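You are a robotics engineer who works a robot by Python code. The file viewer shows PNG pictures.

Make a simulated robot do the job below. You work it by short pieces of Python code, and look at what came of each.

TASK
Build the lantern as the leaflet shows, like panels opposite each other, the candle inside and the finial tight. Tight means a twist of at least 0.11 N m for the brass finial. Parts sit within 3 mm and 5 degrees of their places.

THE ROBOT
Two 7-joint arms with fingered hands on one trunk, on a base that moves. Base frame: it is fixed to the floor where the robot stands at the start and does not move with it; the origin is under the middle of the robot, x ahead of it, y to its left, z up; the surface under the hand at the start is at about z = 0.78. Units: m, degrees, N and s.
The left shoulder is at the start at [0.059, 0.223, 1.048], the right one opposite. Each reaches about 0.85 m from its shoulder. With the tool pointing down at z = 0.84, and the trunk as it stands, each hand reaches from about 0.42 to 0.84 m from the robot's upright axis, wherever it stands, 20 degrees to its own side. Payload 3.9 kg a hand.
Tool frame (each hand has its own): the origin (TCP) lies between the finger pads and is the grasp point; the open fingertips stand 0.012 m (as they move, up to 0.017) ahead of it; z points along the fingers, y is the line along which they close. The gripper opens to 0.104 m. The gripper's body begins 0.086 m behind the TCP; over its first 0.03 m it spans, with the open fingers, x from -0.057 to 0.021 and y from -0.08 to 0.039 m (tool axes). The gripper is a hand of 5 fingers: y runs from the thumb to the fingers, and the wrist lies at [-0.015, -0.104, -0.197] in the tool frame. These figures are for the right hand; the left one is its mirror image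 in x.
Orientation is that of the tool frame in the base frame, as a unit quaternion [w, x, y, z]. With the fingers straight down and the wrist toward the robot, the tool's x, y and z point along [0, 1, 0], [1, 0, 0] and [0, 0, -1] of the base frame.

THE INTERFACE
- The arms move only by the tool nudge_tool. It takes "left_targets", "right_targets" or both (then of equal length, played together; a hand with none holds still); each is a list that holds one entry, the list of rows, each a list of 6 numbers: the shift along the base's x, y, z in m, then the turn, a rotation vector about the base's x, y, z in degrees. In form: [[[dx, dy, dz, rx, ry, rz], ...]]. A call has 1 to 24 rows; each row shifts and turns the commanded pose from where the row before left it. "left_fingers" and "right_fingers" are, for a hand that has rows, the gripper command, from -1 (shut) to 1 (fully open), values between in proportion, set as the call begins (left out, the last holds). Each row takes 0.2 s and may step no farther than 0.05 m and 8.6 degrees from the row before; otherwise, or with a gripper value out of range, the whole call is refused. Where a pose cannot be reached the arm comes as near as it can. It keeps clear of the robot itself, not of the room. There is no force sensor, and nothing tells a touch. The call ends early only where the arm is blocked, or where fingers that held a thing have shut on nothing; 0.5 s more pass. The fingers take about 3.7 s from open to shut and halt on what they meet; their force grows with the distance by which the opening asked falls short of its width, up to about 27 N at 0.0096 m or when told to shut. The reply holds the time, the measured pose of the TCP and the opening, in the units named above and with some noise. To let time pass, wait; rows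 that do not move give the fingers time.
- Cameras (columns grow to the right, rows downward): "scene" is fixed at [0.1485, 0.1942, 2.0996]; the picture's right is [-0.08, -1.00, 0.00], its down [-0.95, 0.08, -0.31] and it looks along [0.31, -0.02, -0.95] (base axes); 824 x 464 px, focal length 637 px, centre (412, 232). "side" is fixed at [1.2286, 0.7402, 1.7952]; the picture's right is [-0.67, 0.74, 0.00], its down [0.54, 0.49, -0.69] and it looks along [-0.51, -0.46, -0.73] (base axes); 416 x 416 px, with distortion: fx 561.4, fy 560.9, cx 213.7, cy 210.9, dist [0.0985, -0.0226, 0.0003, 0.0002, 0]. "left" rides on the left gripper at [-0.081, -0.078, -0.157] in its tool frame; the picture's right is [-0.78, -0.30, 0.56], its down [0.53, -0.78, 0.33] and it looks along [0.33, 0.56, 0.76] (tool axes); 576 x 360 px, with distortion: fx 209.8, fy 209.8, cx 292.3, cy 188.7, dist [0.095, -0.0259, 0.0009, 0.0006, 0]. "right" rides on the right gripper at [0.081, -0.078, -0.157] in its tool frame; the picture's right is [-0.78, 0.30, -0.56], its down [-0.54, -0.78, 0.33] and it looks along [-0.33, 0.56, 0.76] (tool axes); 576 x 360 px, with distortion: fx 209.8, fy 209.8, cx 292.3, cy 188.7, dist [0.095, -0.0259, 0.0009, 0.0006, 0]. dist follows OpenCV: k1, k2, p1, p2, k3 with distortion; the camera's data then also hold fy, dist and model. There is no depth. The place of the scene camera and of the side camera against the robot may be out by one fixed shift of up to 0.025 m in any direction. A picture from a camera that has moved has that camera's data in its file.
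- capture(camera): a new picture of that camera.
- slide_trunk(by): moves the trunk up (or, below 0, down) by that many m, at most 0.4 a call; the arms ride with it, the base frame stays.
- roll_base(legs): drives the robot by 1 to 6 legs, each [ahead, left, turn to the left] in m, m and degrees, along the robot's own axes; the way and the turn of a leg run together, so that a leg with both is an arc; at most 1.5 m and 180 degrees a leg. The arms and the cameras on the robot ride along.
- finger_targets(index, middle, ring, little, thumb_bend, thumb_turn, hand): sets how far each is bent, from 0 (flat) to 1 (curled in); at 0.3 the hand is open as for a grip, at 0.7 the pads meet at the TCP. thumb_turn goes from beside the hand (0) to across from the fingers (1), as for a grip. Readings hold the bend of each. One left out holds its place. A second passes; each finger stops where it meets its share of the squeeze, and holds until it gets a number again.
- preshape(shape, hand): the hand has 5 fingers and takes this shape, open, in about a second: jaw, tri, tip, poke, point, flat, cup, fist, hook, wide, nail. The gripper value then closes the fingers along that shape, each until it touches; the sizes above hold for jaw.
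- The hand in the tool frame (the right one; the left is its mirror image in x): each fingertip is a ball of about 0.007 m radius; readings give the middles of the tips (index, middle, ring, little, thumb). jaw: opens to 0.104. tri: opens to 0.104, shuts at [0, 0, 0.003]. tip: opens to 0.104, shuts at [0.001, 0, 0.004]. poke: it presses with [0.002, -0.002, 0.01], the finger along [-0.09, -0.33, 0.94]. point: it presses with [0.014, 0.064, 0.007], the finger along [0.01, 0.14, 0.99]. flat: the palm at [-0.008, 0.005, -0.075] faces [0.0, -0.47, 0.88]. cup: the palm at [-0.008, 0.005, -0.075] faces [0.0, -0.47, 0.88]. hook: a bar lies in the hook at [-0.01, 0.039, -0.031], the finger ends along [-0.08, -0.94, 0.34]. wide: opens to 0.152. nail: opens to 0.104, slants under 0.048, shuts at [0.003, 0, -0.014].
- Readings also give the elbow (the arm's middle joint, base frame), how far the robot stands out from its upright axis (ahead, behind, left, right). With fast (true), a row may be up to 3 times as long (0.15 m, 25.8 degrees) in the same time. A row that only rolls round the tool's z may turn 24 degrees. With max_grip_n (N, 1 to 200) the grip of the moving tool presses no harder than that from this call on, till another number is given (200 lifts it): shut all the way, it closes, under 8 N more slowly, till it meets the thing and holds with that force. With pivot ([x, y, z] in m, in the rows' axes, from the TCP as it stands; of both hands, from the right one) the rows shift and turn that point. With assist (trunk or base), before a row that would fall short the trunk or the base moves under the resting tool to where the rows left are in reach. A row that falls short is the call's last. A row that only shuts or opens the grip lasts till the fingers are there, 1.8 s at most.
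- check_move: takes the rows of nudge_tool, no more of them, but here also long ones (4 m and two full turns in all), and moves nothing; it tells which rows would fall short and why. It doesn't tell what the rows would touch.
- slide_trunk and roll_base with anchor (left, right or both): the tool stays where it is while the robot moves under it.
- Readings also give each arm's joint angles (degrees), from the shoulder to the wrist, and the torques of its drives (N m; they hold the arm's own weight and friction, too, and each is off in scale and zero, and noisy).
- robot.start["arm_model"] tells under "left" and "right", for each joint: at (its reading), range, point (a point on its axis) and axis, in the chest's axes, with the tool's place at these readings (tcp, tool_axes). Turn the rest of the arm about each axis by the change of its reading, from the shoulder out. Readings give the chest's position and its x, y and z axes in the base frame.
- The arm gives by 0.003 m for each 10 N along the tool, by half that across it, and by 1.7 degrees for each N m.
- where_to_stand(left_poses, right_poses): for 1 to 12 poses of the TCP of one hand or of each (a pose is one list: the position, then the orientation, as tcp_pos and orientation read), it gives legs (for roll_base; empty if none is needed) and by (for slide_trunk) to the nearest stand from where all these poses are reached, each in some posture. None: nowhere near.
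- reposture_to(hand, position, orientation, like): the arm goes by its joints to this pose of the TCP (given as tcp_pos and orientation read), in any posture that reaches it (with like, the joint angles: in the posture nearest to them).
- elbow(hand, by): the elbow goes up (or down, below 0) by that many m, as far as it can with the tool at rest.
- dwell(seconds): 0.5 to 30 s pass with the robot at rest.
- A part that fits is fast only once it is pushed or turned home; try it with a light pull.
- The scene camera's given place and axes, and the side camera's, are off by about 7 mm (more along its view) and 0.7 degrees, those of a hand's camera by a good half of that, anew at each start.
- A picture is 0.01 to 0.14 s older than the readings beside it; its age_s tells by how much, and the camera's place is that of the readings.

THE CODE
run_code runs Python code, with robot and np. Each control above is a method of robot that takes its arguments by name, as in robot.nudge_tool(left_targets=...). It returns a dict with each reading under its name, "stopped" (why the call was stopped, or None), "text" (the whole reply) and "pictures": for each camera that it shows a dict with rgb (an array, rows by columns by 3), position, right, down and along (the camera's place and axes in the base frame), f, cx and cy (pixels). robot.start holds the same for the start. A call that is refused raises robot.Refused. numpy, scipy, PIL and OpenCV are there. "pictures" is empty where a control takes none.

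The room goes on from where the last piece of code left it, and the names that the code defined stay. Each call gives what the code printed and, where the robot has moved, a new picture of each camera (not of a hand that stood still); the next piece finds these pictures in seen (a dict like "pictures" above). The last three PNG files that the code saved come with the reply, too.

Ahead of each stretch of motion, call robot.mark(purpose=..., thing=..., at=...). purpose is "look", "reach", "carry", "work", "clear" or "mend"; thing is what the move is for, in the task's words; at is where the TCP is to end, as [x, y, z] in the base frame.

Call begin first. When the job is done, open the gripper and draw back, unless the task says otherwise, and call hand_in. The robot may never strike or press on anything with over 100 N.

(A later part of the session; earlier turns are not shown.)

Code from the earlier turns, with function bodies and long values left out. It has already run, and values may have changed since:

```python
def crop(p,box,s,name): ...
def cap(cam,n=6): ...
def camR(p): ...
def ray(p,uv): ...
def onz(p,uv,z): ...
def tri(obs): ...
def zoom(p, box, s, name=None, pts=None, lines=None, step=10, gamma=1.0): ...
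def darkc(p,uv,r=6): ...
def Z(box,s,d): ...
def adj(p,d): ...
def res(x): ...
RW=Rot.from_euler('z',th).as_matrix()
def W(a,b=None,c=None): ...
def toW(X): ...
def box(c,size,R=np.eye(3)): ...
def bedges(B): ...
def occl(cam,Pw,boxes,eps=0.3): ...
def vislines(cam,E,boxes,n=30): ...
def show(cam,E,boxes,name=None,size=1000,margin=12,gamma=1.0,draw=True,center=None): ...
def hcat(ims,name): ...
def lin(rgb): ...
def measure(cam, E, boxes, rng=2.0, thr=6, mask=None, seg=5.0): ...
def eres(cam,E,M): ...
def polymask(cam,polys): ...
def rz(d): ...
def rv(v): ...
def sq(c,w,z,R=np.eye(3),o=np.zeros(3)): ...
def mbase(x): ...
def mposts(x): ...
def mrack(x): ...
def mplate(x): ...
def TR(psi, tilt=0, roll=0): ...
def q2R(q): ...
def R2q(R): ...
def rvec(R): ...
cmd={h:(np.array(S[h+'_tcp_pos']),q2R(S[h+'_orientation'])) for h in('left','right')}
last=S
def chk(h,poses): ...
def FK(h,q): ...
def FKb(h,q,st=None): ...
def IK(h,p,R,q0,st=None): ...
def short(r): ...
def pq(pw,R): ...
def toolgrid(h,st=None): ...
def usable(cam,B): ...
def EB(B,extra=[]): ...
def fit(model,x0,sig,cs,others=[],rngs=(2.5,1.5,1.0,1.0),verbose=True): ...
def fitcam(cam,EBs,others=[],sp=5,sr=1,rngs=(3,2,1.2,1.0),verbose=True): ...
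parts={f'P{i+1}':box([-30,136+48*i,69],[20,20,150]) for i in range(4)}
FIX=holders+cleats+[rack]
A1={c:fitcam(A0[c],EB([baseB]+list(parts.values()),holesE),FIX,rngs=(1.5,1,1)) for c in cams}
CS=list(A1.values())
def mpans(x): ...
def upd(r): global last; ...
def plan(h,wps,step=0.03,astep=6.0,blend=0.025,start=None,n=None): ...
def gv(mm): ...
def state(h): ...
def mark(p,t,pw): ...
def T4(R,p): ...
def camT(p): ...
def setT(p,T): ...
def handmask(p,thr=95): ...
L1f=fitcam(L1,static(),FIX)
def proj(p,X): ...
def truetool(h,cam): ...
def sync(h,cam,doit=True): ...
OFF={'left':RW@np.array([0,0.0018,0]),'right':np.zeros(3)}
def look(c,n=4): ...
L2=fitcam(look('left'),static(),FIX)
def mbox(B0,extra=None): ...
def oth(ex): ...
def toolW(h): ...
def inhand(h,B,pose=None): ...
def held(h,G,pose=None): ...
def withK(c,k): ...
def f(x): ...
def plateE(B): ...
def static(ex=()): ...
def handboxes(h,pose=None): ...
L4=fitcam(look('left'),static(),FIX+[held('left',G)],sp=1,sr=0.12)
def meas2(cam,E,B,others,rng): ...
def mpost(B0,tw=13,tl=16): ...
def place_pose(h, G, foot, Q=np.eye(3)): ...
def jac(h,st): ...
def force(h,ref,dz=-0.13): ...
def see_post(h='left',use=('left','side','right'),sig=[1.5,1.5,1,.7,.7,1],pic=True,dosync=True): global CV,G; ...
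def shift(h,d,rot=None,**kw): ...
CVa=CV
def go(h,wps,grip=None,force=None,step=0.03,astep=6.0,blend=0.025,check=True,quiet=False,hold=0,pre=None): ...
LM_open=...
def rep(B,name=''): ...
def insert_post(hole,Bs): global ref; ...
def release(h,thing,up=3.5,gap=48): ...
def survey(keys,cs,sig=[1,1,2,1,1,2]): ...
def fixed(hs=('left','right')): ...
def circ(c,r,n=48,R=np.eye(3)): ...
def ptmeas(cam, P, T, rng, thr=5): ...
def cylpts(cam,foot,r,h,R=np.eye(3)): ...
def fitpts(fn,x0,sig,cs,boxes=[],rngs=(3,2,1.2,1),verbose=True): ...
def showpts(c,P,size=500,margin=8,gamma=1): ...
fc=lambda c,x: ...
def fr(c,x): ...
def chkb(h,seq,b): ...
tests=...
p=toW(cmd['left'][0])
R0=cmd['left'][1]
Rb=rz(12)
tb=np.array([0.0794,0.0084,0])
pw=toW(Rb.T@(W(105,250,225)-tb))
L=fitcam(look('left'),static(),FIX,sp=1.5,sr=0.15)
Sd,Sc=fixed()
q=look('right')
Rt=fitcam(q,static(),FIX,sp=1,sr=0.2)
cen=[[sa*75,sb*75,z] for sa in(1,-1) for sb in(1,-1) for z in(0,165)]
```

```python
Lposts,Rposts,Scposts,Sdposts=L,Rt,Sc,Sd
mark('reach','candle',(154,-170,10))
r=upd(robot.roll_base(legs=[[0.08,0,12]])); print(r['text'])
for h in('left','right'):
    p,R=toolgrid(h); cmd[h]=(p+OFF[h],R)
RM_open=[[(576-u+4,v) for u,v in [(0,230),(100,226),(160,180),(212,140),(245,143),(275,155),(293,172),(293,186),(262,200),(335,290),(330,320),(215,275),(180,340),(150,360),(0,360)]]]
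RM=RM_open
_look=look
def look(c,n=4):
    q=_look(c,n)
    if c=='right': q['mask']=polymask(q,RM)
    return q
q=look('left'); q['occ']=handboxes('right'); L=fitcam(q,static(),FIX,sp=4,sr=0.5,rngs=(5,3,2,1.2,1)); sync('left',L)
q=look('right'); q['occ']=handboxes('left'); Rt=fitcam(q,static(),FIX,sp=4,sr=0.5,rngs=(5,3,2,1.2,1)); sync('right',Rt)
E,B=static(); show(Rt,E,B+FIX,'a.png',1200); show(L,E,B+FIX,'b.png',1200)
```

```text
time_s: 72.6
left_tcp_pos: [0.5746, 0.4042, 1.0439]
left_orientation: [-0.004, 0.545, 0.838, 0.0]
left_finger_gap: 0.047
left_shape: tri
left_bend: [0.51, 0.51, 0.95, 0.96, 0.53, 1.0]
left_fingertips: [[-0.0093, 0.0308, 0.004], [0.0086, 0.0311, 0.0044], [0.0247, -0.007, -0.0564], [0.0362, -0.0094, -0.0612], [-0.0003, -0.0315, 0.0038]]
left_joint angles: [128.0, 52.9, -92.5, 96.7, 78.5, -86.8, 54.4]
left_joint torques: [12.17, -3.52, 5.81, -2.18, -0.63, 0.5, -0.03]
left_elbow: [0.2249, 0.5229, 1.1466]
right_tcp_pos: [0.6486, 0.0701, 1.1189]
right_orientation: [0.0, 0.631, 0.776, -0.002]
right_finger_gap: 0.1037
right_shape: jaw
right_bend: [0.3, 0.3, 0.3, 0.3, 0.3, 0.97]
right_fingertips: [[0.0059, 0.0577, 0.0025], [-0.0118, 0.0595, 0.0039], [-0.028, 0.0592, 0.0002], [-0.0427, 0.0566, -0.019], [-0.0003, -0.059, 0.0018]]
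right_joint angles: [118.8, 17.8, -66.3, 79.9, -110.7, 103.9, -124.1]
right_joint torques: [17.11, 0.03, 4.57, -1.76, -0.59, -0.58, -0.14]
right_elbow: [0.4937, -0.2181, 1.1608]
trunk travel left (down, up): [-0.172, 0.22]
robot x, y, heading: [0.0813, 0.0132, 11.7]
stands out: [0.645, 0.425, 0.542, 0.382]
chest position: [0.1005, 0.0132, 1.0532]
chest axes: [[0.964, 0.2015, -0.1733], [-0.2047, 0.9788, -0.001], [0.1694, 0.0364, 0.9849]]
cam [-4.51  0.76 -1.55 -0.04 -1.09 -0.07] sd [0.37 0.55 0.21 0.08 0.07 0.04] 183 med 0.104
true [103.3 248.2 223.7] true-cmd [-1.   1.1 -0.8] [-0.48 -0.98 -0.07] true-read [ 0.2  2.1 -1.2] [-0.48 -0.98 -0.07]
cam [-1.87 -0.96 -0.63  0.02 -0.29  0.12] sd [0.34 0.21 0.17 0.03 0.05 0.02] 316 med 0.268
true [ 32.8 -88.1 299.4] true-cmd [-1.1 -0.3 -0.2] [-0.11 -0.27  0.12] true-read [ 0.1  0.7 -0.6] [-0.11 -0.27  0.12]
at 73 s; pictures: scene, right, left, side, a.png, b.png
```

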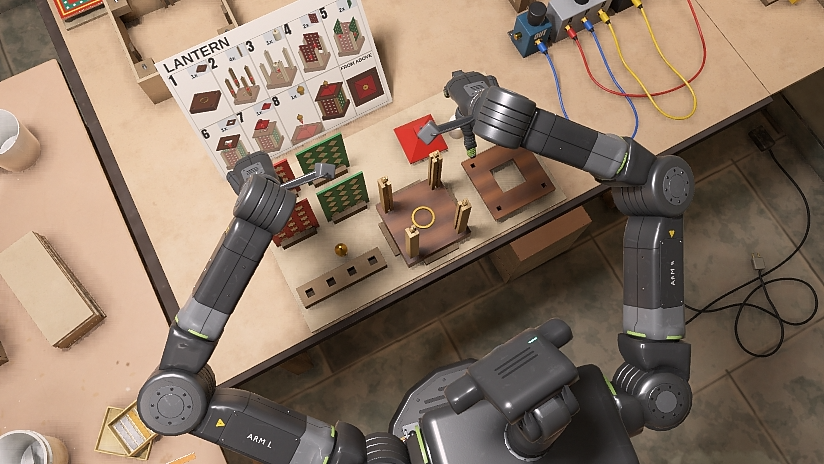

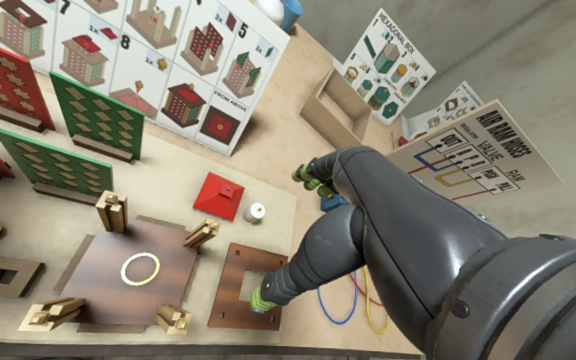

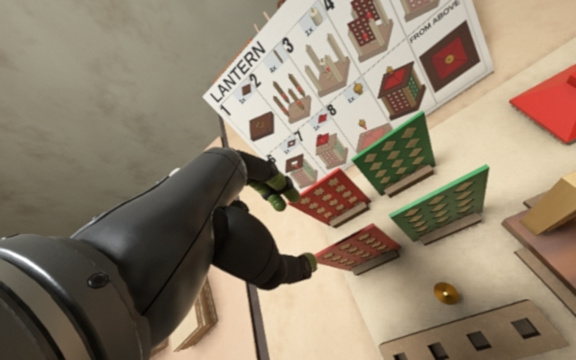

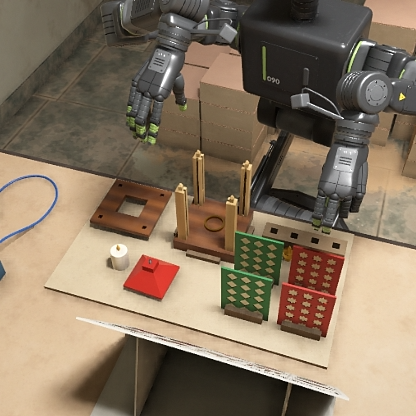

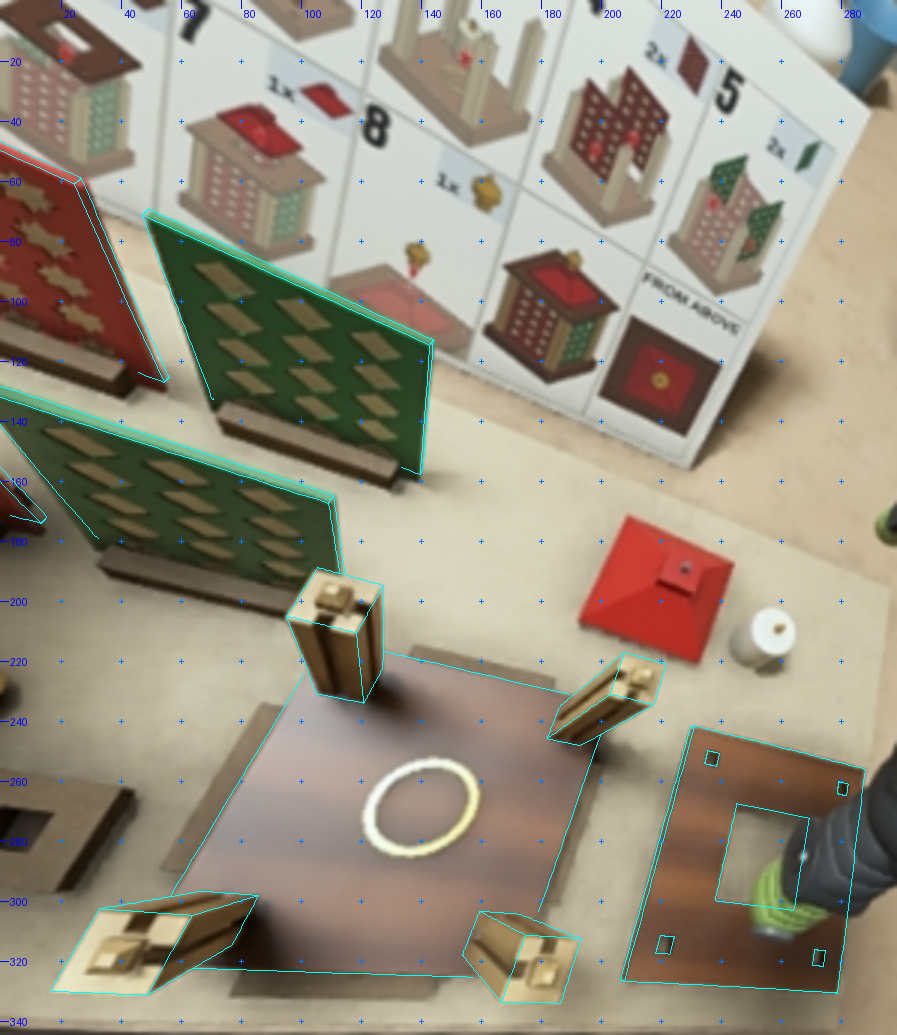

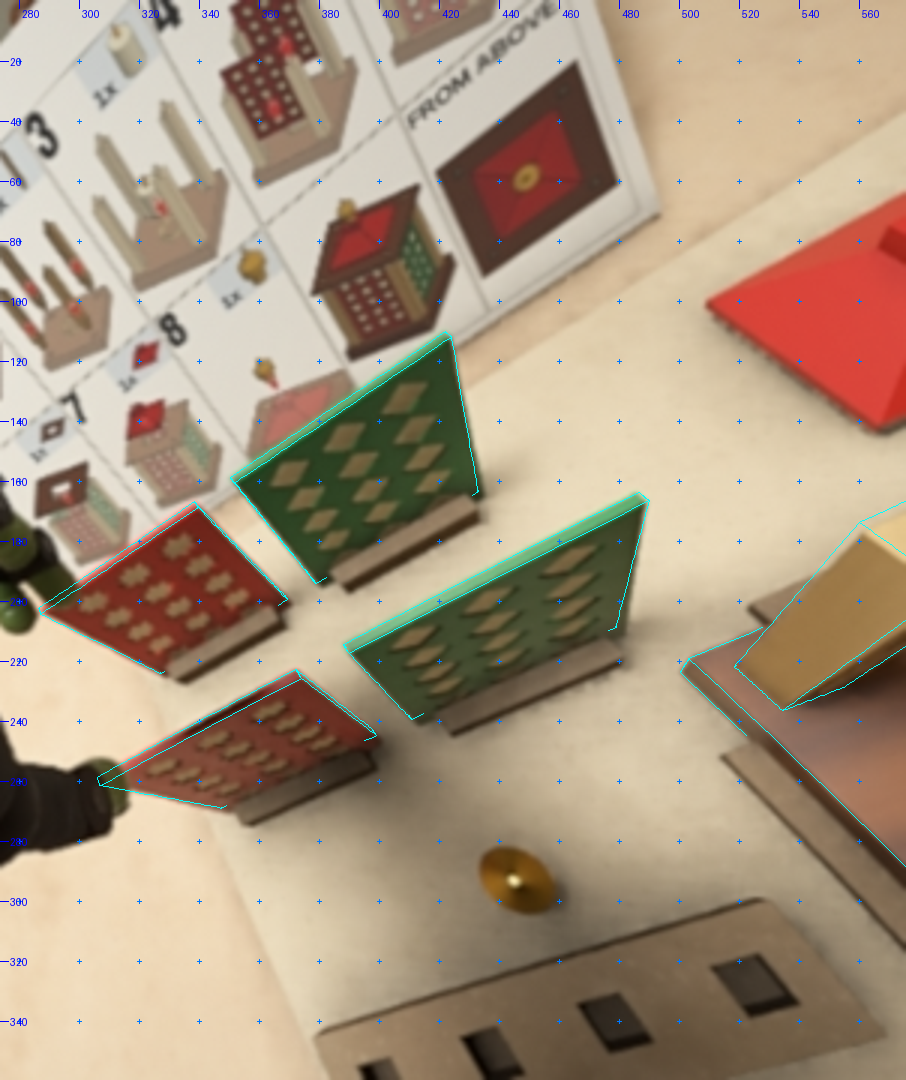

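```python
p,R=toolgrid('left'); cmd['left']=(p+OFF['left'],R)
Lb,Rb_=L,Rt
cs=CS+[L4,Rt]
fc2=lambda c,x:cylpts(c,[x[0],x[1],x[4]],x[2],x[3]-x[4])
xc=fitpts(fc2,[154,-170,19,20,-28],[3,3,3,4,4],cs)
# panel bottom corners
ims=[]
for c,pt in((Lb,(198,80)),(Lb,(103,80)),(Rt,(198,200)),(A1['side'],(202,300)),(A1['right'],(198,80)),(L2,(103,200))):
    P=np.array([[pt[0],pt[1],z] for z in(-20,-26,-30)]); ims.append(showpts(c,P,300,8))
hcat(ims,'a.png')
ims=[]
for c,pt in((Sdposts,(75,-75)),(L2,(-75,75)),(L1f,(-75,75)),(CVa[0],(-75,-75)),(Scposts,(-75,75))):
    P=np.array([[pt[0],pt[1],z] for z in(0,-26,-30)]); ims.append(showpts(c,P,360,8))
hcat(ims,'b.png')
```

```text
fit [ 154.25 -169.89   18.82   19.67  -27.93] sd [0.1  0.09 0.06 0.16 0.23] [53, 53, 53, 50, 52, 49]
at 73 s; pictures: a.png, b.png
```

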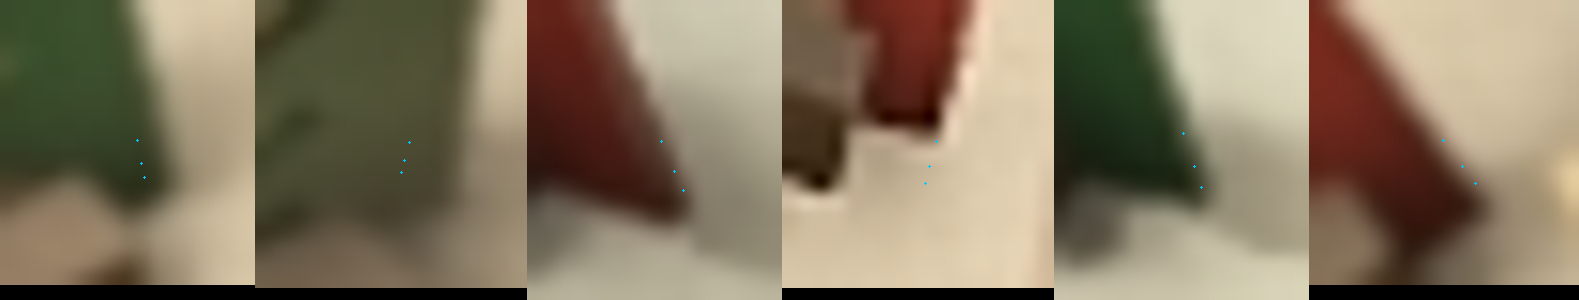

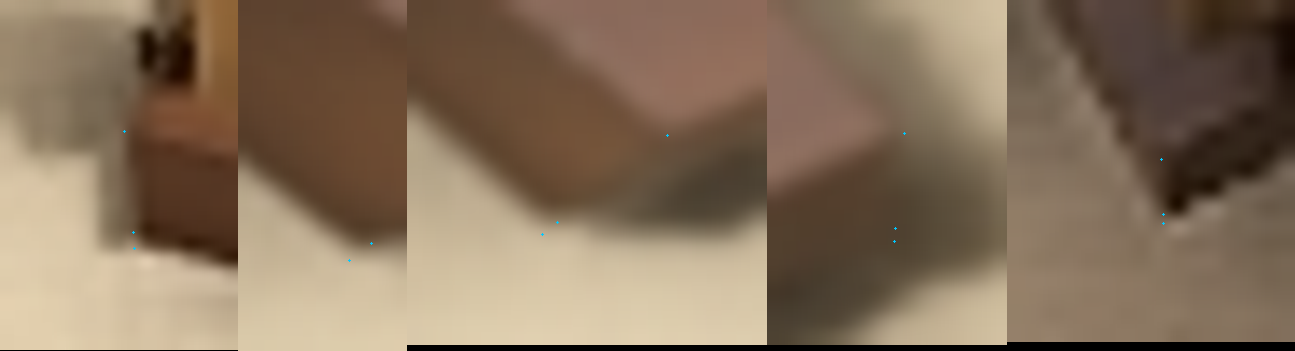

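```python
baseB=box([0,0,-14],[150,150,28])
rack=box([-30,208,-17],[44,188,22]); holders=[box([a,b,-19],[26,80,18]) for a in(100,195) for b in (130,250)]
cleats=[box([s*82,0,-23],[14,80,10]) for s in(1,-1)]+[box([0,s*82,-23],[80,14,10]) for s in(1,-1)]
FIX=holders+cleats+[rack]
for k,(a,b) in dict(GN=(102.5,130),RN=(102.5,250),GF=(197.5,130),RF=(197.5,250)).items(): parts[k]=box([a,b,46],[4,100,148],rv([0,2,0]))
Sd,Sc=fixed()
views=dict(Sd=Sd,Sc=Sc,Lb=Lb,Rb=Rb_,Lp=Lposts,Rp=Rposts)
PK=['GN','RN','GF','RF']
for it in range(3):
    for k in views: views[k]=fitcam(views[k],static(),FIX,sp=15,sr=1,rngs=(1.5,1),verbose=(it!=1))
    o=survey(PK,list(views.values()),sig=[2,2,1,.3,2,1]); parts.update(o)
_=survey(['NL','FL','FR','NR'],list(views.values()))
for k,h in(('Lb','left'),('Lp','left'),('Rb','right'),('Rp','right')):
    v=views[k]; p,R=toolgrid(h,v['st']); t,Q=truetool(h,v); print(k,np.round(toW(t)-toW(p),1),np.round(RW.T@rvec(Q@R.T),2))
```

```text
cam [-1.33  1.94 -1.34 -0.05  0.03  0.15] sd [1.1  0.81 1.14 0.04 0.07 0.04] 261 med 0.158
cam [ 0.2   0.61 -0.49 -0.05  0.01  0.04] sd [2.06 1.23 0.82 0.05 0.09 0.03] 200 med 0.107
cam [ 1.8  -3.07  1.49  0.43  0.38  0.25] sd [0.29 0.29 0.17 0.04 0.05 0.03] 200 med 0.111
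cam [ 0.52 -0.5   0.92  0.08  0.11  0.12] sd [0.33 0.22 0.14 0.03 0.04 0.01] 346 med 0.238
cam [ 0.06  0.07  0.05 -0.02  0.03  0.05] sd [0.16 0.14 0.18 0.03 0.03 0.02] 261 med 0.181
cam [ 0.37 -0.57  0.19  0.05  0.04  0.09] sd [0.3  0.33 0.21 0.04 0.04 0.02] 245 med 0.17
GN foot [ 99.77 129.9  -28.  ] top [105.35 129.82 119.89] yaw 0.13 tilt [0.03 2.16]
RN foot [ 99.94 249.97 -28.47] top [105.12 249.8  119.44] yaw -0.05 tilt [0.07 2.  ]
GF foot [195.07 130.16 -27.98] top [200.16 129.94 119.93] yaw 0.26 tilt [0.08 1.97]
RF foot [195.87 250.67 -27.78] top [200.09 249.5  120.15] yaw -0.25 tilt [0.45 1.63]
GN foot [ 99.75 129.92 -28.04] top [105.53 129.78 119.85] yaw 0.18 tilt [0.05 2.24]
RN foot [ 99.86 249.99 -28.43] top [105.24 249.75 119.47] yaw -0.03 tilt [0.09 2.08]
GF foot [195.13 130.21 -28.06] top [200.23 129.96 119.85] yaw 0.28 tilt [0.1  1.98]
RF foot [195.83 250.74 -27.81] top [200.13 249.41 120.12] yaw -0.22 tilt [0.51 1.67]
cam [ 0.35  0.22 -0.48 -0.01  0.03  0.  ] sd [1.07 0.79 1.13 0.04 0.07 0.04] 261 med 0.13
cam [ 0.46 -0.05  0.31  0.    0.02 -0.  ] sd [1.9  1.24 0.77 0.05 0.09 0.03] 198 med 0.103
cam [ 0.63  0.2   0.05 -0.03  0.1   0.02] sd [0.29 0.28 0.16 0.04 0.05 0.03] 203 med 0.095
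cam [ 0.44  0.1   0.12 -0.01  0.06  0.  ] sd [0.25 0.19 0.12 0.03 0.04 0.01] 346 med 0.176
cam [ 0.02 -0.04  0.09  0.01  0.   -0.01] sd [0.16 0.14 0.16 0.03 0.03 0.02] 260 med 0.177
cam [-0.02 -0.01  0.   -0.   -0.    0.  ] sd [0.29 0.29 0.2  0.03 0.04 0.02] 249 med 0.162
GN foot [ 99.72 129.94 -28.06] top [105.67 129.81 119.82] yaw 0.19 tilt [0.05 2.3 ]
RN foot [ 99.78 250.   -28.38] top [105.36 249.74 119.51] yaw -0.01 tilt [0.1  2.16]
GF foot [195.15 130.25 -28.13] top [200.32 129.99 119.78] yaw 0.28 tilt [0.1 2. ]
RF foot [195.76 250.77 -27.86] top [200.2  249.4  120.07] yaw -0.19 tilt [0.53 1.72]
NL foot [-56.68  55.63  -0.11] top [-56.13  55.95 149.89] yaw 0.43 tilt [-0.12  0.21]
FL foot [56.07 56.06  0.81] top [ 55.39  56.15 150.81] yaw 1.51 tilt [-0.04 -0.26]
FR foot [ 56.07 -55.99  -0.31] top [ 56.   -55.72 149.69] yaw 0.89 tilt [-0.1  -0.03]
NR foot [-55.96 -56.07   0.35] top [-56.03 -55.77 150.35] yaw 0.62 tilt [-0.12 -0.02]
Lb [0.5 0.3 0.5] [ 0.09 -0.59  0.23]
Lp [ 1.4  0.9 -0. ] [-0.14  0.13  0.07]
Rb [1.2 0.4 0.2] [ 0.03 -0.05  0.25]
Rp [ 0.6 -2.3 -1.8] [0.11 0.06 0.11]
at 73 s; pictures: none, as the robot has not moved
```

```python
A1['side']=views['Sd'];A1['scene']=views['Sc']
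sync('right',views['Rb'])
mark('reach','candle',(154.2,-169.9,11))
r=upd(robot.preshape(shape='tri',hand='right'))
RC=TR(-22,0,-8)
r=go('right',[((154.2,-169.9,170),RC),((154.2,-169.9,60),RC)],grip=gv(58),blend=0.05)
print(r['right_fingertips'],toW(r['right_elbow']))
RM=[[(584-u,v) for u,v in LM_open[0]]]
q=look('right'); q['occ']=handboxes('left'); Rt=fitcam(q,static(),FIX,sp=2,sr=0.3,rngs=(4,3,2,1.2,1)); sync('right',Rt)
Sd,Sc=fixed()
E,B=static(); show(Rt,E,B+FIX,'a.png',1200)
p,R=cmd['right']; tips=p+np.array(last['right_fingertips'])@R.T
hcat([zoom(Rt,(200,160,340,300),6,pts=proj(Rt,np.vstack([tips,p,W(fc2(Rt,xc)[0])])),gamma=0.7),zoom(Sd,(70,160,210,300),6,pts=proj(Sd,np.vstack([tips,p,Rt['position']])))],'b.png')
```

```text
true [ 33.9 -88.4 300.1] true-cmd [ 1.1 -0.3  0.7] [0.13 0.22 0.13] true-read [1.2 0.4 0.2] [ 0.03 -0.05  0.25]
right t 76.5 W [ 154.  -170.7   60.6] err [-0.2 -0.8  0.6] [-0.    0.07 -0.32] gap 0.0585 
  q [101.2, 14.6, -86.4, 61.4, -125.7, 79.5, -124.0] tau [19.97, -0.87, 4.67, -0.2, -0.52, -0.37, -0.13]
[[0.0084, 0.0361, 0.0036], [-0.0092, 0.0365, 0.004], [-0.0252, -0.007, -0.055], [-0.0364, -0.0084, -0.0622], [0.0001, -0.0369, 0.0033]] [-201.151  -272.4082  238.5933]
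cam [ 4.97 -0.07 -1.36 -0.3   1.04 -0.11] sd [1.28 0.48 0.82 0.16 0.3  0.07] 90 med 0.115
true [ 156.7 -171.5   57.9] true-cmd [ 2.5 -1.6 -2.1] [ 0.15  1.14 -0.44] true-read [ 2.7 -0.8 -2.7] [ 0.16  1.07 -0.11]
at 76 s; pictures: scene, right, side, a.png, b.png
```

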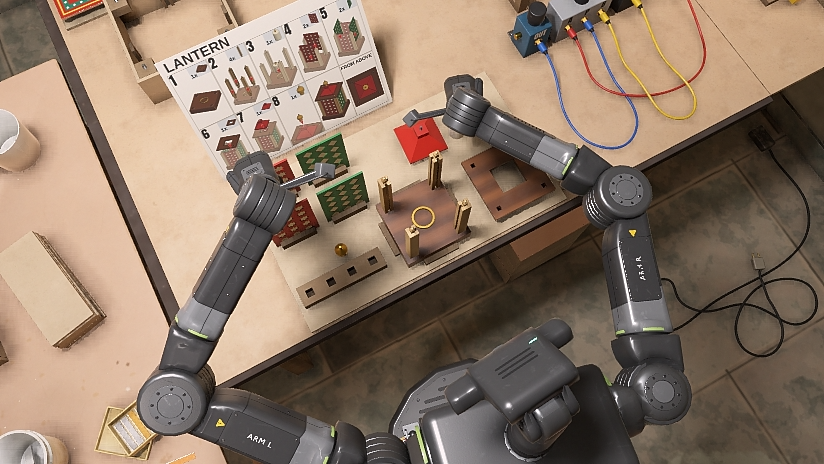

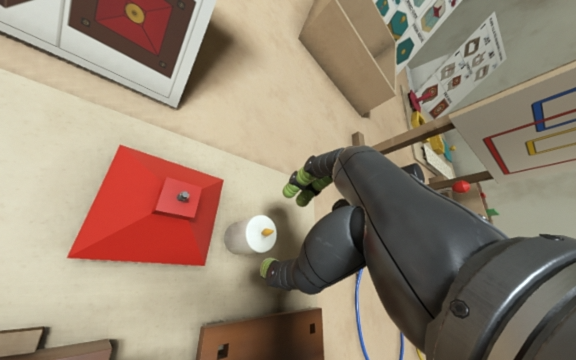

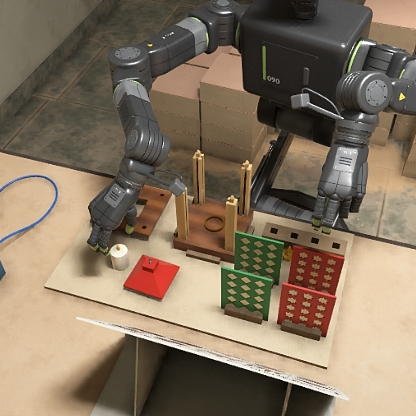

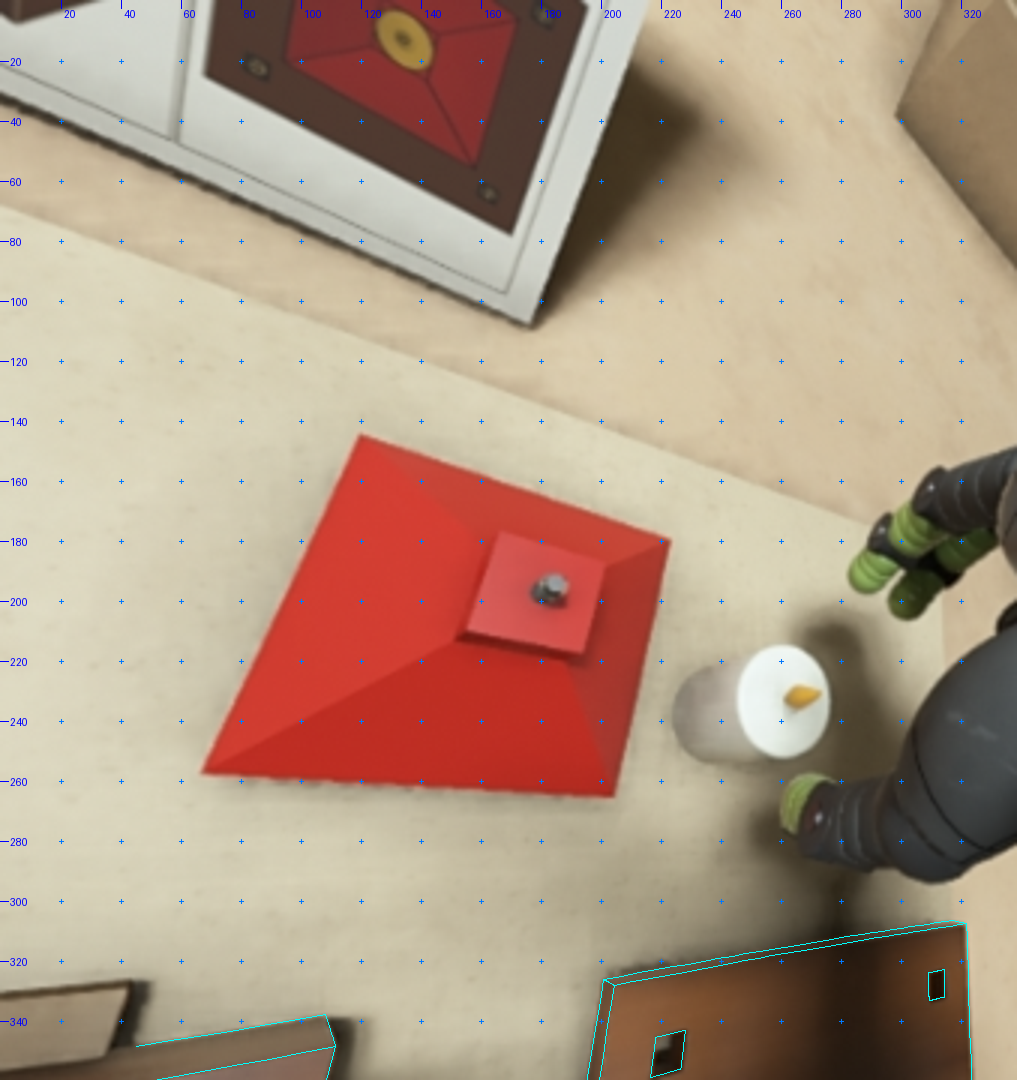

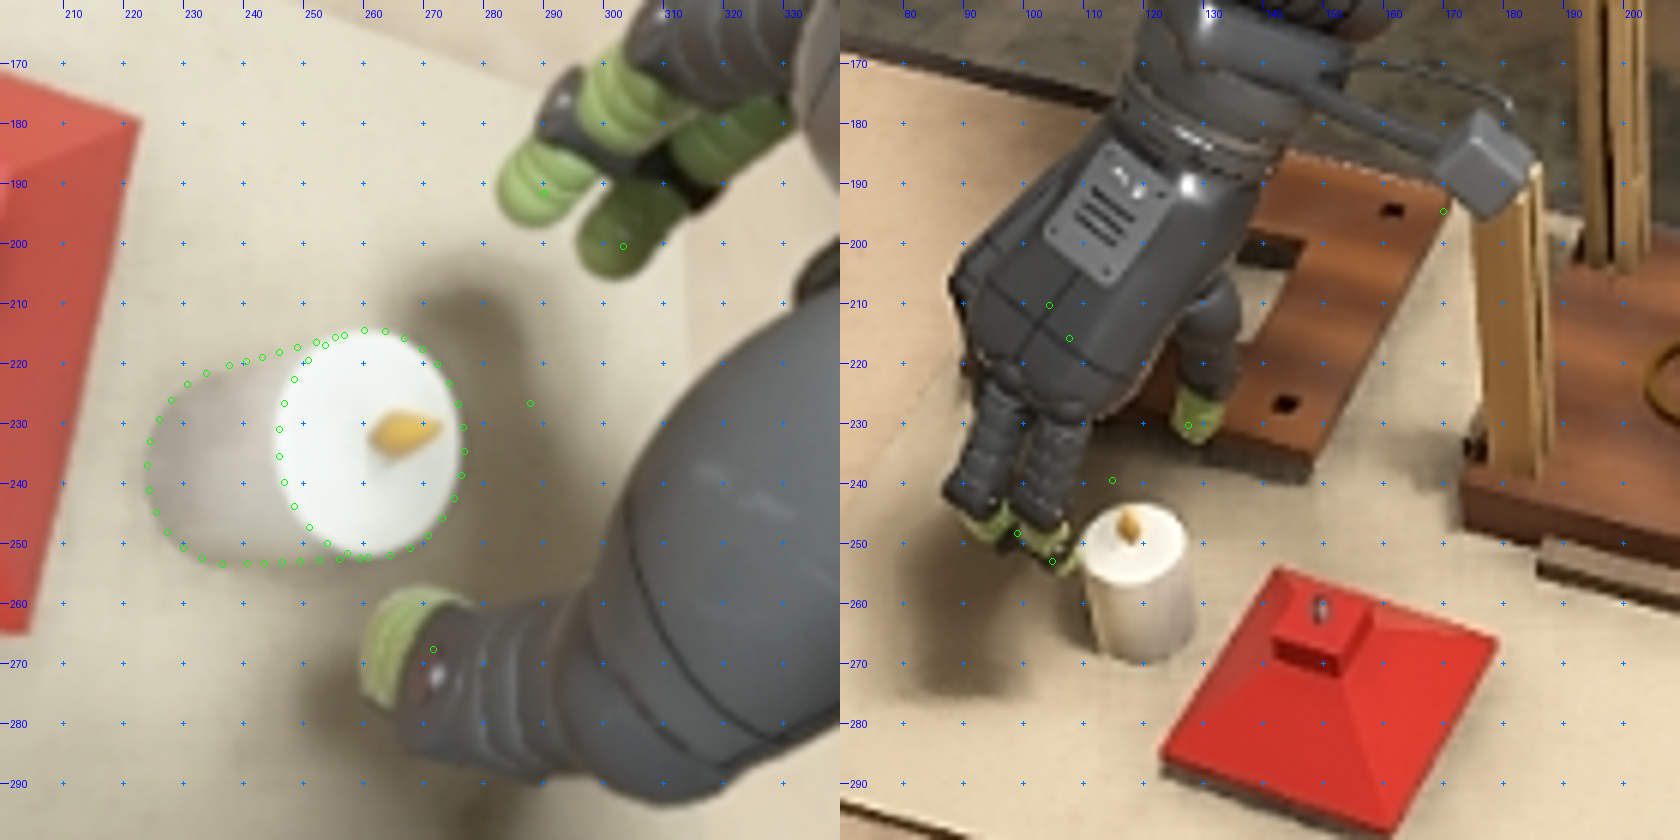

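```python
q=look('right'); Rt=fitcam(q,static(),FIX,sp=1,sr=0.05,rngs=(4,3,2,1.2,1)); sync('right',Rt); Rcand=Rt
fitpts(fc2,xc,[3,3,.01,.01,.01],[Rt]); fitpts(fc2,xc,[3,3,.01,.01,.01],[q])
zoom(Sc,(390,70,530,190),9,'a.png')
Xc,e=tri([(Sd,np.array([177,187.])),(Sc,np.array([410.5,117.5]))]); p,R=cmd['right']; print(toW(Xc),e,R.T@(Xc-p)*1000,toW(Rt['position']))
```

```text
cam [ 0.66 -1.35 -0.75  0.   -0.01  0.02] sd [0.21 0.17 0.28 0.05 0.05 0.03] 75 med 0.085
true [ 155.3 -171.2   59.5] true-cmd [-1.4  0.3  1.6] [-0.16 -1.08  0.13] true-read [ 1.3 -0.5 -1.1] [-0.   -0.01  0.02]
fit [ 153.92 -169.81   18.82   19.67  -27.93] sd [0.08 0.08 0.01 0.01 0.01] [49]
fit [ 153.93 -168.74   18.82   19.67  -27.93] sd [0.08 0.08 0.01 0.01 0.01] [49]
[117.6239 -35.0849 221.0144] [array([0.39, 0.14]), array([ 0.31, -0.24])] [  87.982   -86.644  -175.4805] [121.491  -47.198  204.7655]
at 76 s; pictures: a.png
```

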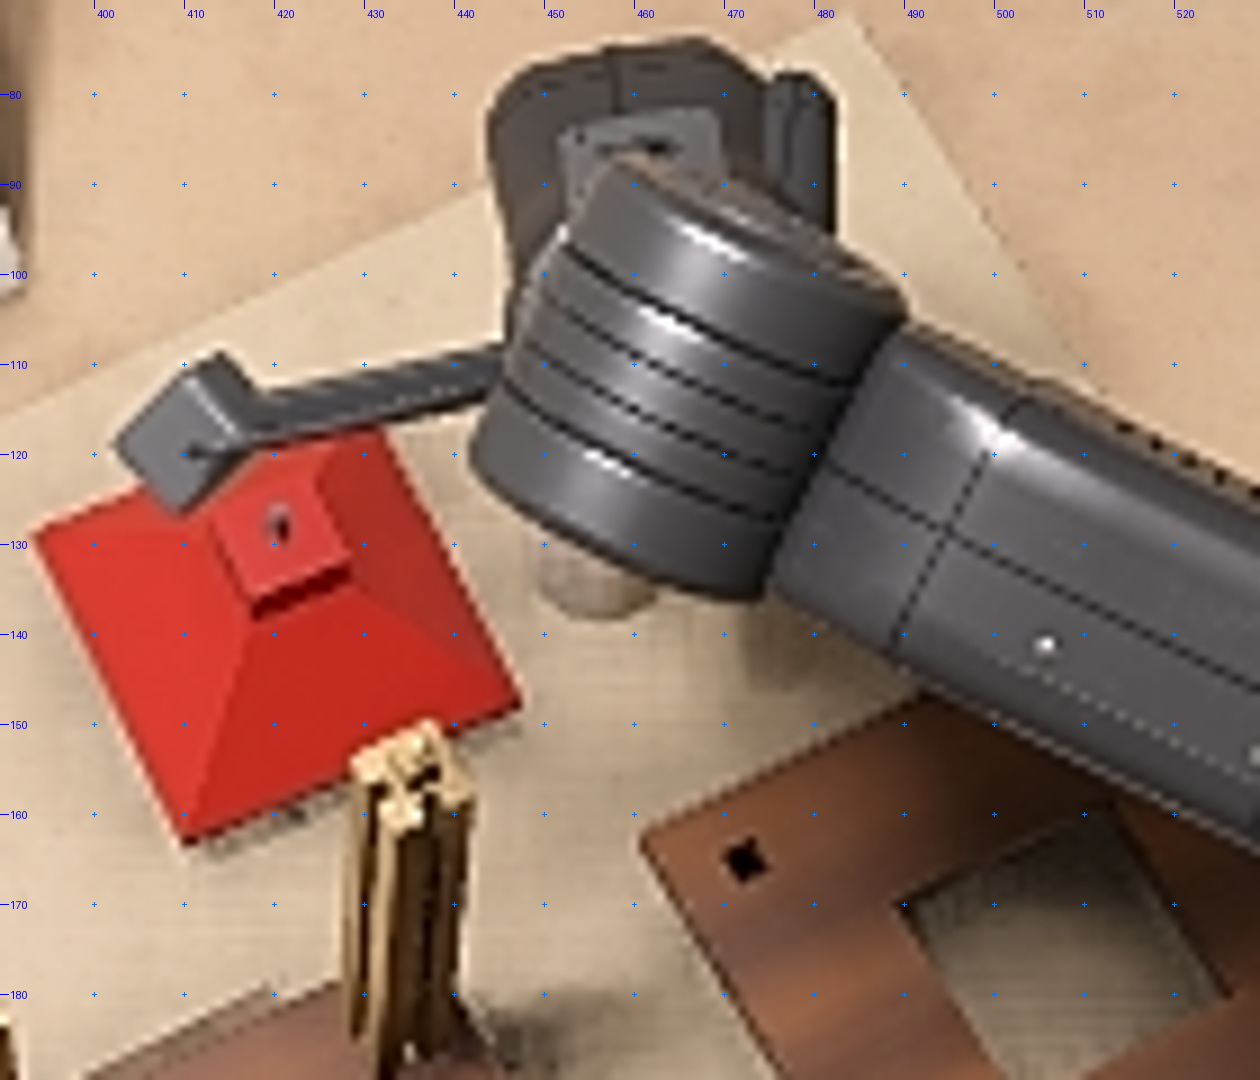

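```python
r=go('right',[((154.0,-169.8,12),RC)],step=0.02)
q=look('right'); x=fitpts(fc2,xc,[3,3,.01,.01,.01],[q]); p,R=truetool('right',q); d=x[:2]-toW(p)[:2]; print('candle - tcp',d)
d=np.clip(d,-3,3)
r=go('right',[],pre=[(d[0],d[1],0)],grip=-1,force=9,hold=4); print(r['right_fingertips'])
RM=[[(584-u,v) for u,v in [(0,230),(100,226),(160,180),(212,143),(245,146),(275,157),(304,192),(304,209),(282,218),(262,205),(283,243),(312,243),(321,265),(300,286),(262,296),(215,270),(180,340),(150,360),(0,360)]]]
q=look('right'); x=fitpts(fc2,xc,[3,3,.01,.01,.01],[q]); pose=truetool('right',q); print('candle - tcp',x[:2]-toW(pose[0])[:2])
G=inhand('right',box([x[0],x[1],-4],[38,38,48]),pose)
showpts(q,fc2(q,x)[0],800,30).save('a.png')
```

```text
right t 78.5 W [ 152.1 -168.5   14.1] err [-1.9  1.3  2.1] [0.07 0.25 0.23] gap 0.0585 
  q [97.3, 15.2, -88.4, 62.9, -128.1, 76.2, -121.3] tau [20.94, 0.18, 4.66, -0.58, -0.48, -0.24, -0.08]
fit [ 155.35 -168.28   18.82   19.67  -27.93] sd [0.1  0.09 0.01 0.01 0.01] [39]
candle - tcp [ 2.0462 -0.765 ]
right t 79.9 W [ 152.7 -169.9   13.4] err [-3.3  0.7  1.4] [0.07 0.25 0.23] gap 0.0327 
  q [97.4, 15.0, -88.4, 62.3, -127.9, 76.0, -121.7] tau [19.89, -0.16, 4.69, -0.71, -0.57, -0.32, -0.04]
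[[0.0093, 0.0214, 0.0042], [-0.0089, 0.0219, 0.004], [-0.0254, -0.0082, -0.0561], [-0.0364, -0.0084, -0.0622], [-0.0005, -0.0259, 0.0028]]
fit [ 151.73 -166.72   18.82   19.67  -27.93] sd [0.11 0.1  0.01 0.01 0.01] [28]
candle - tcp [-2.168   2.1546]
at 80 s; pictures: scene, right, side, a.png
```

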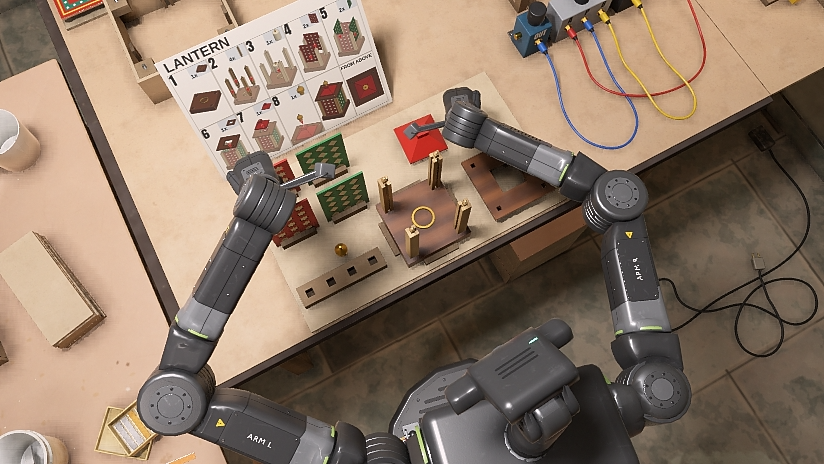

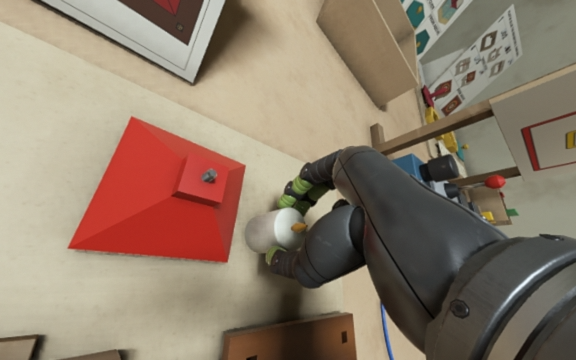

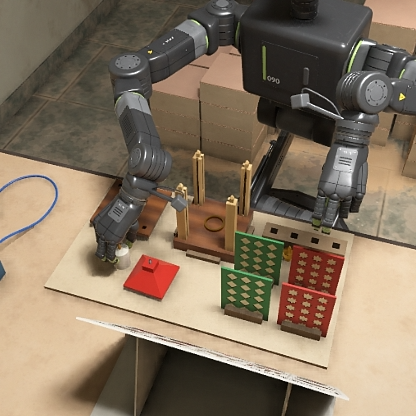

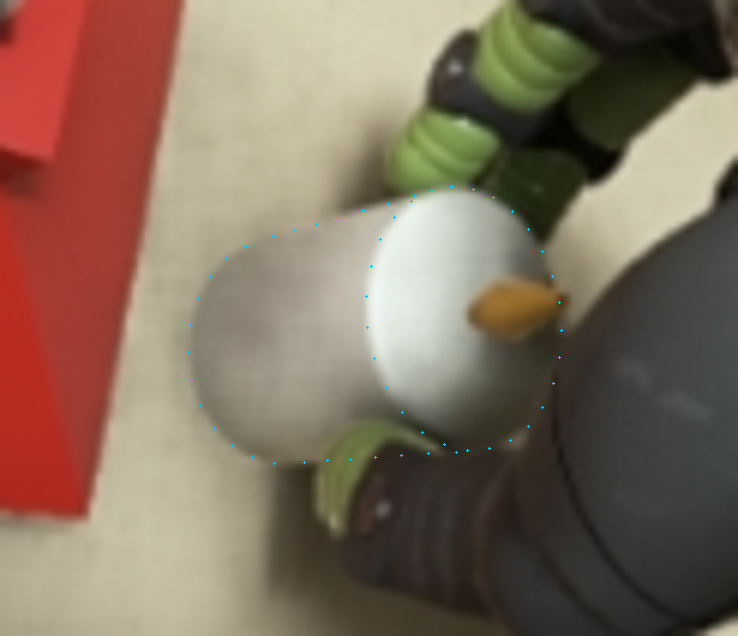

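```python
cmd['right']=pose
mark('carry','candle',(0,0,41))
p=toW(cmd['right'][0]);R0=cmd['right'][1]
end=place_pose('right',G,(0,0,72),rz(22)); print(end[0])
r=go('right',[(p+[0,0,25],R0),(p+[-10,0,215],R0),(end[0]+[0,0,115],end[1]),end],blend=0.04)
def fcand(B0):
    c0,h,R0=B0; f0=c0-R0[:,2]*24
    return lambda c,x:cylpts(c,f0+x[:3],18.85,47.7,rv([x[3],x[4],0])@R0), lambda x:box(f0+x[:3]+(rv([x[3],x[4],0])@R0)[:,2]*24,[38,38,48],rv([x[3],x[4],0])@R0)
def see_candle(dosync=True):
    global Rt,Sd,Sc
    Bh=held('right',G); Rt=fitcam(look('right'),static(),FIX+[Bh],sp=1.5,sr=0.15); sync('right',Rt,dosync); pose=truetool('right',Rt)
    Sd,Sc=fixed(); Bh=held('right',G,pose); rep(Bh,'pred'); f,bb=fcand(Bh)
    x=fitpts(f,np.zeros(5),[2,2,1,2,2],[Rt,Sd,Sc],oth([]),rngs=(2,1.2,1)); rep(bb(x),'seen')
    hcat([showpts(c,f(c,x)[0],600,mg) for c,mg in((Rt,25),(Sd,25))],'a.png')
    cen=[[sa*75,sb*75,z] for sa in(1,-1) for sb in(1,-1) for z in(0,230)]
    hcat([show(c,[],[],size=900,margin=4,center=cen) for c in (Sc,Sd)],'b.png')
    return bb(x)
Bs=see_candle(); G=inhand('right',Bs)
```

```text
[  2.8173  -1.1856 112.9933]
right t 84.5 W [  2.   -3.  113.1] err [-0.8 -1.8  0.1] [-0.18 -0.22 -0.02] gap 0.0315 
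  q [106.2, 14.9, -82.3, 101.0, -119.9, 93.1, -112.2] tau [17.69, 0.5, 5.88, -1.07, -0.57, -0.1, 0.03]
cam [ 1.94 -1.07 -0.08  0.1   0.11  0.19] sd [0.05 0.06 0.06 0.01 0.02 0.01] 394 med 0.163
true [  4.7  -3.2 112.3] true-cmd [ 1.9 -2.  -0.7] [-0.05 -0.16  0.17] true-read [ 2.7 -0.2 -0.8] [0.13 0.06 0.19]
pred foot [ 2.01 -2.03 71.3 ] top [  1.87  -1.99 119.3 ] yaw 22.17 tilt [-0.05 -0.16]
fit [ 0.6  -0.01 -0.9   0.52  0.01] sd [0.16 0.18 0.26 0.24 0.3 ] [28, 23, 2]
seen foot [ 2.61 -2.04 70.4 ] top [  2.48  -2.43 118.4 ] yaw 22.17 tilt [ 0.47 -0.15]
at 84 s; pictures: scene, right, side, a.png, b.png
```

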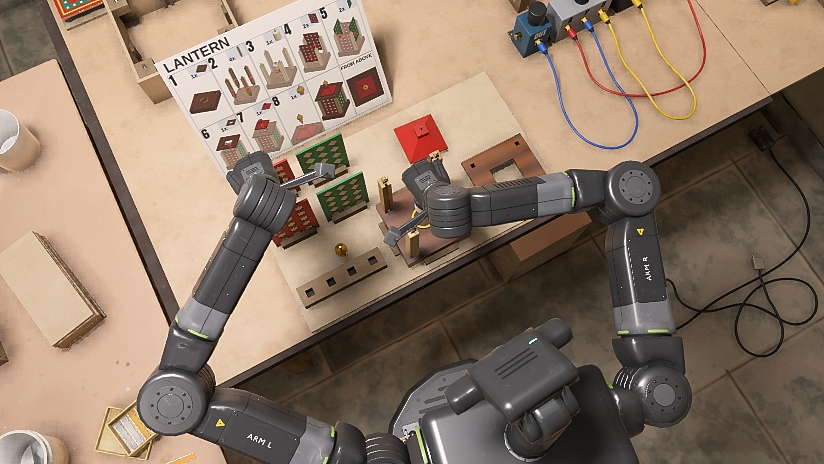

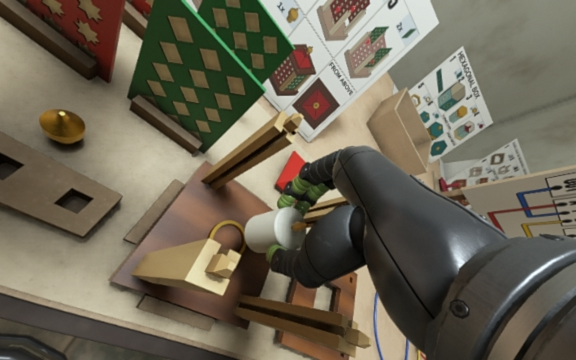

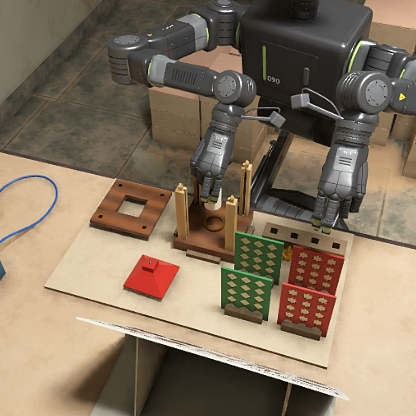

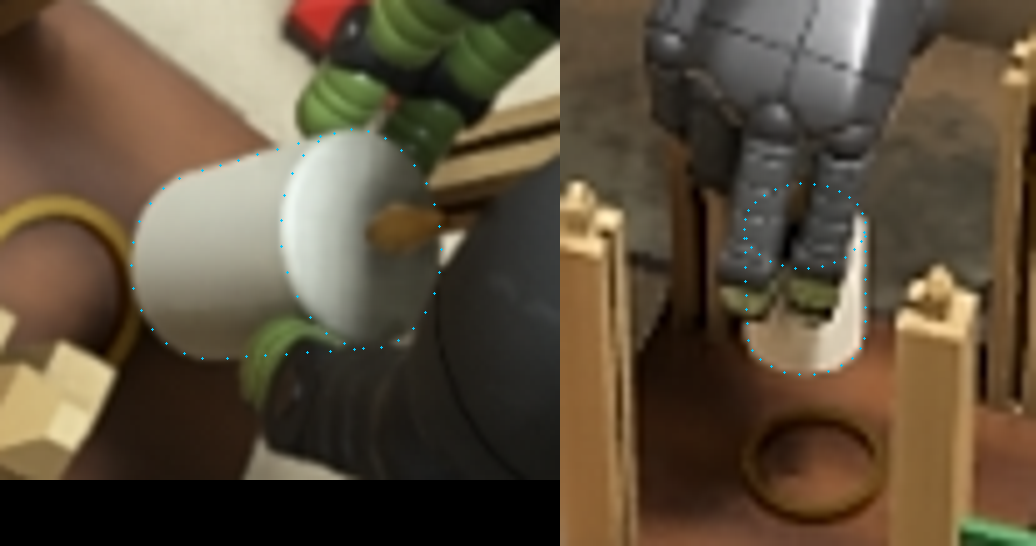

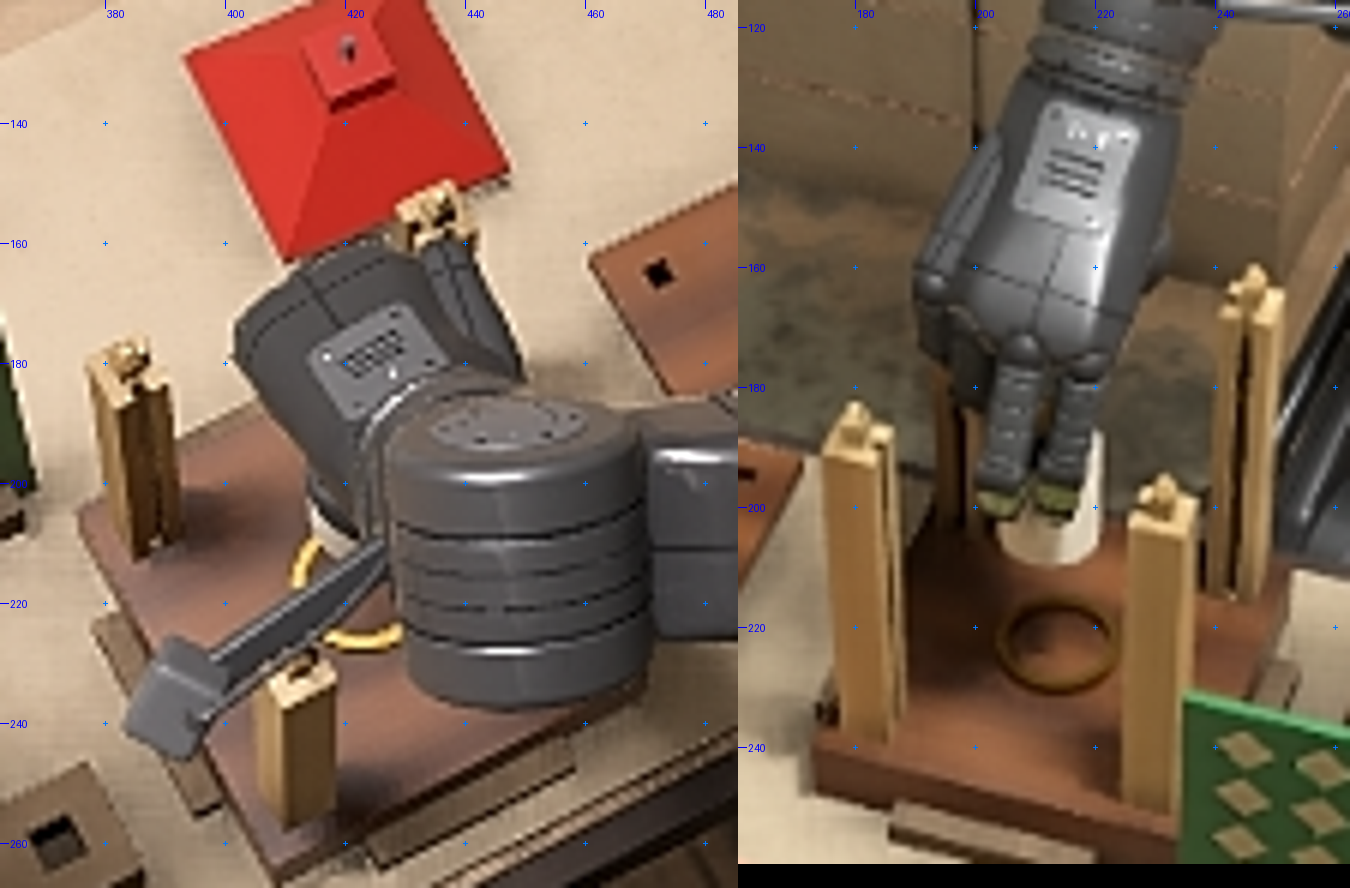

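```python
for nm,a,b in(('little knuckle',(436.5,163),(192.3,164)),('hypo back',(447,182),(202.5,140)),('index knuckle',(405,176),(218,176)),('bracket mid',(410,220),(257,116)),('cam',(391,235),(278,119))):
    X_,e=tri([(Sc,np.array(a,float)),(Sd,np.array(b,float))]); print(nm,toW(X_),e)
```

```text
little knuckle [ 23.661  -38.5828 198.6818] [array([ 0.14, -0.11]), array([0.19, 0.06])]
hypo back [-26.2999 -32.0223 224.2217] [array([ 0.48, -0.36]), array([0.67, 0.23])]
index knuckle [ 31.9038  21.3916 189.1583] [array([ 0.68, -0.49]), array([0.89, 0.28])]
bracket mid [-73.5422  68.1873 276.0124] [array([ 0.03, -0.02]), array([0.04, 0.01])]
cam [-81.0261 108.653  273.0719] [array([-0.51,  0.34]), array([-0.73, -0.2 ])]
at 84 s; pictures: none, as the robot has not moved
```

```python
shift('right',(-2.6,2.0,-61.5),step=0.02)
Bs=see_candle(); G=inhand('right',Bs)
```

```text
right t 85.9 W [-1.  -0.9 52.4] err [-3.1  0.3  1.6] [-0.13 -0.05 -0.03] gap 0.0315 
  q [100.1, 15.2, -86.3, 103.3, -126.6, 90.3, -108.8] tau [16.94, 0.13, 6.08, -0.77, -0.71, -0.21, -0.08]
cam [ 1.75 -0.81  0.34  0.18  0.03 -0.03] sd [0.04 0.05 0.05 0.02 0.01 0.01] 436 med 0.166
true [ 1.5 -0.9 52.1] true-cmd [-0.6  0.2  1.3] [ 0.05 -0.09 -0.07] true-read [ 2.5 -0.1 -0.3] [ 0.18 -0.05 -0.03]
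pred foot [-0.5   0.23 10.19] top [-0.71 -0.2  58.18] yaw 22.1 tilt [ 0.51 -0.25]
fit [ 0.4   0.04  0.2  -0.16 -0.39] sd [0.36 0.21 0.35 0.38 0.84] [12, 23, 0]
seen foot [-0.1   0.28 10.39] top [-0.64 -0.02 58.39] yaw 22.11 tilt [ 0.36 -0.64]
at 86 s; pictures: scene, right, side, a.png, b.png
```

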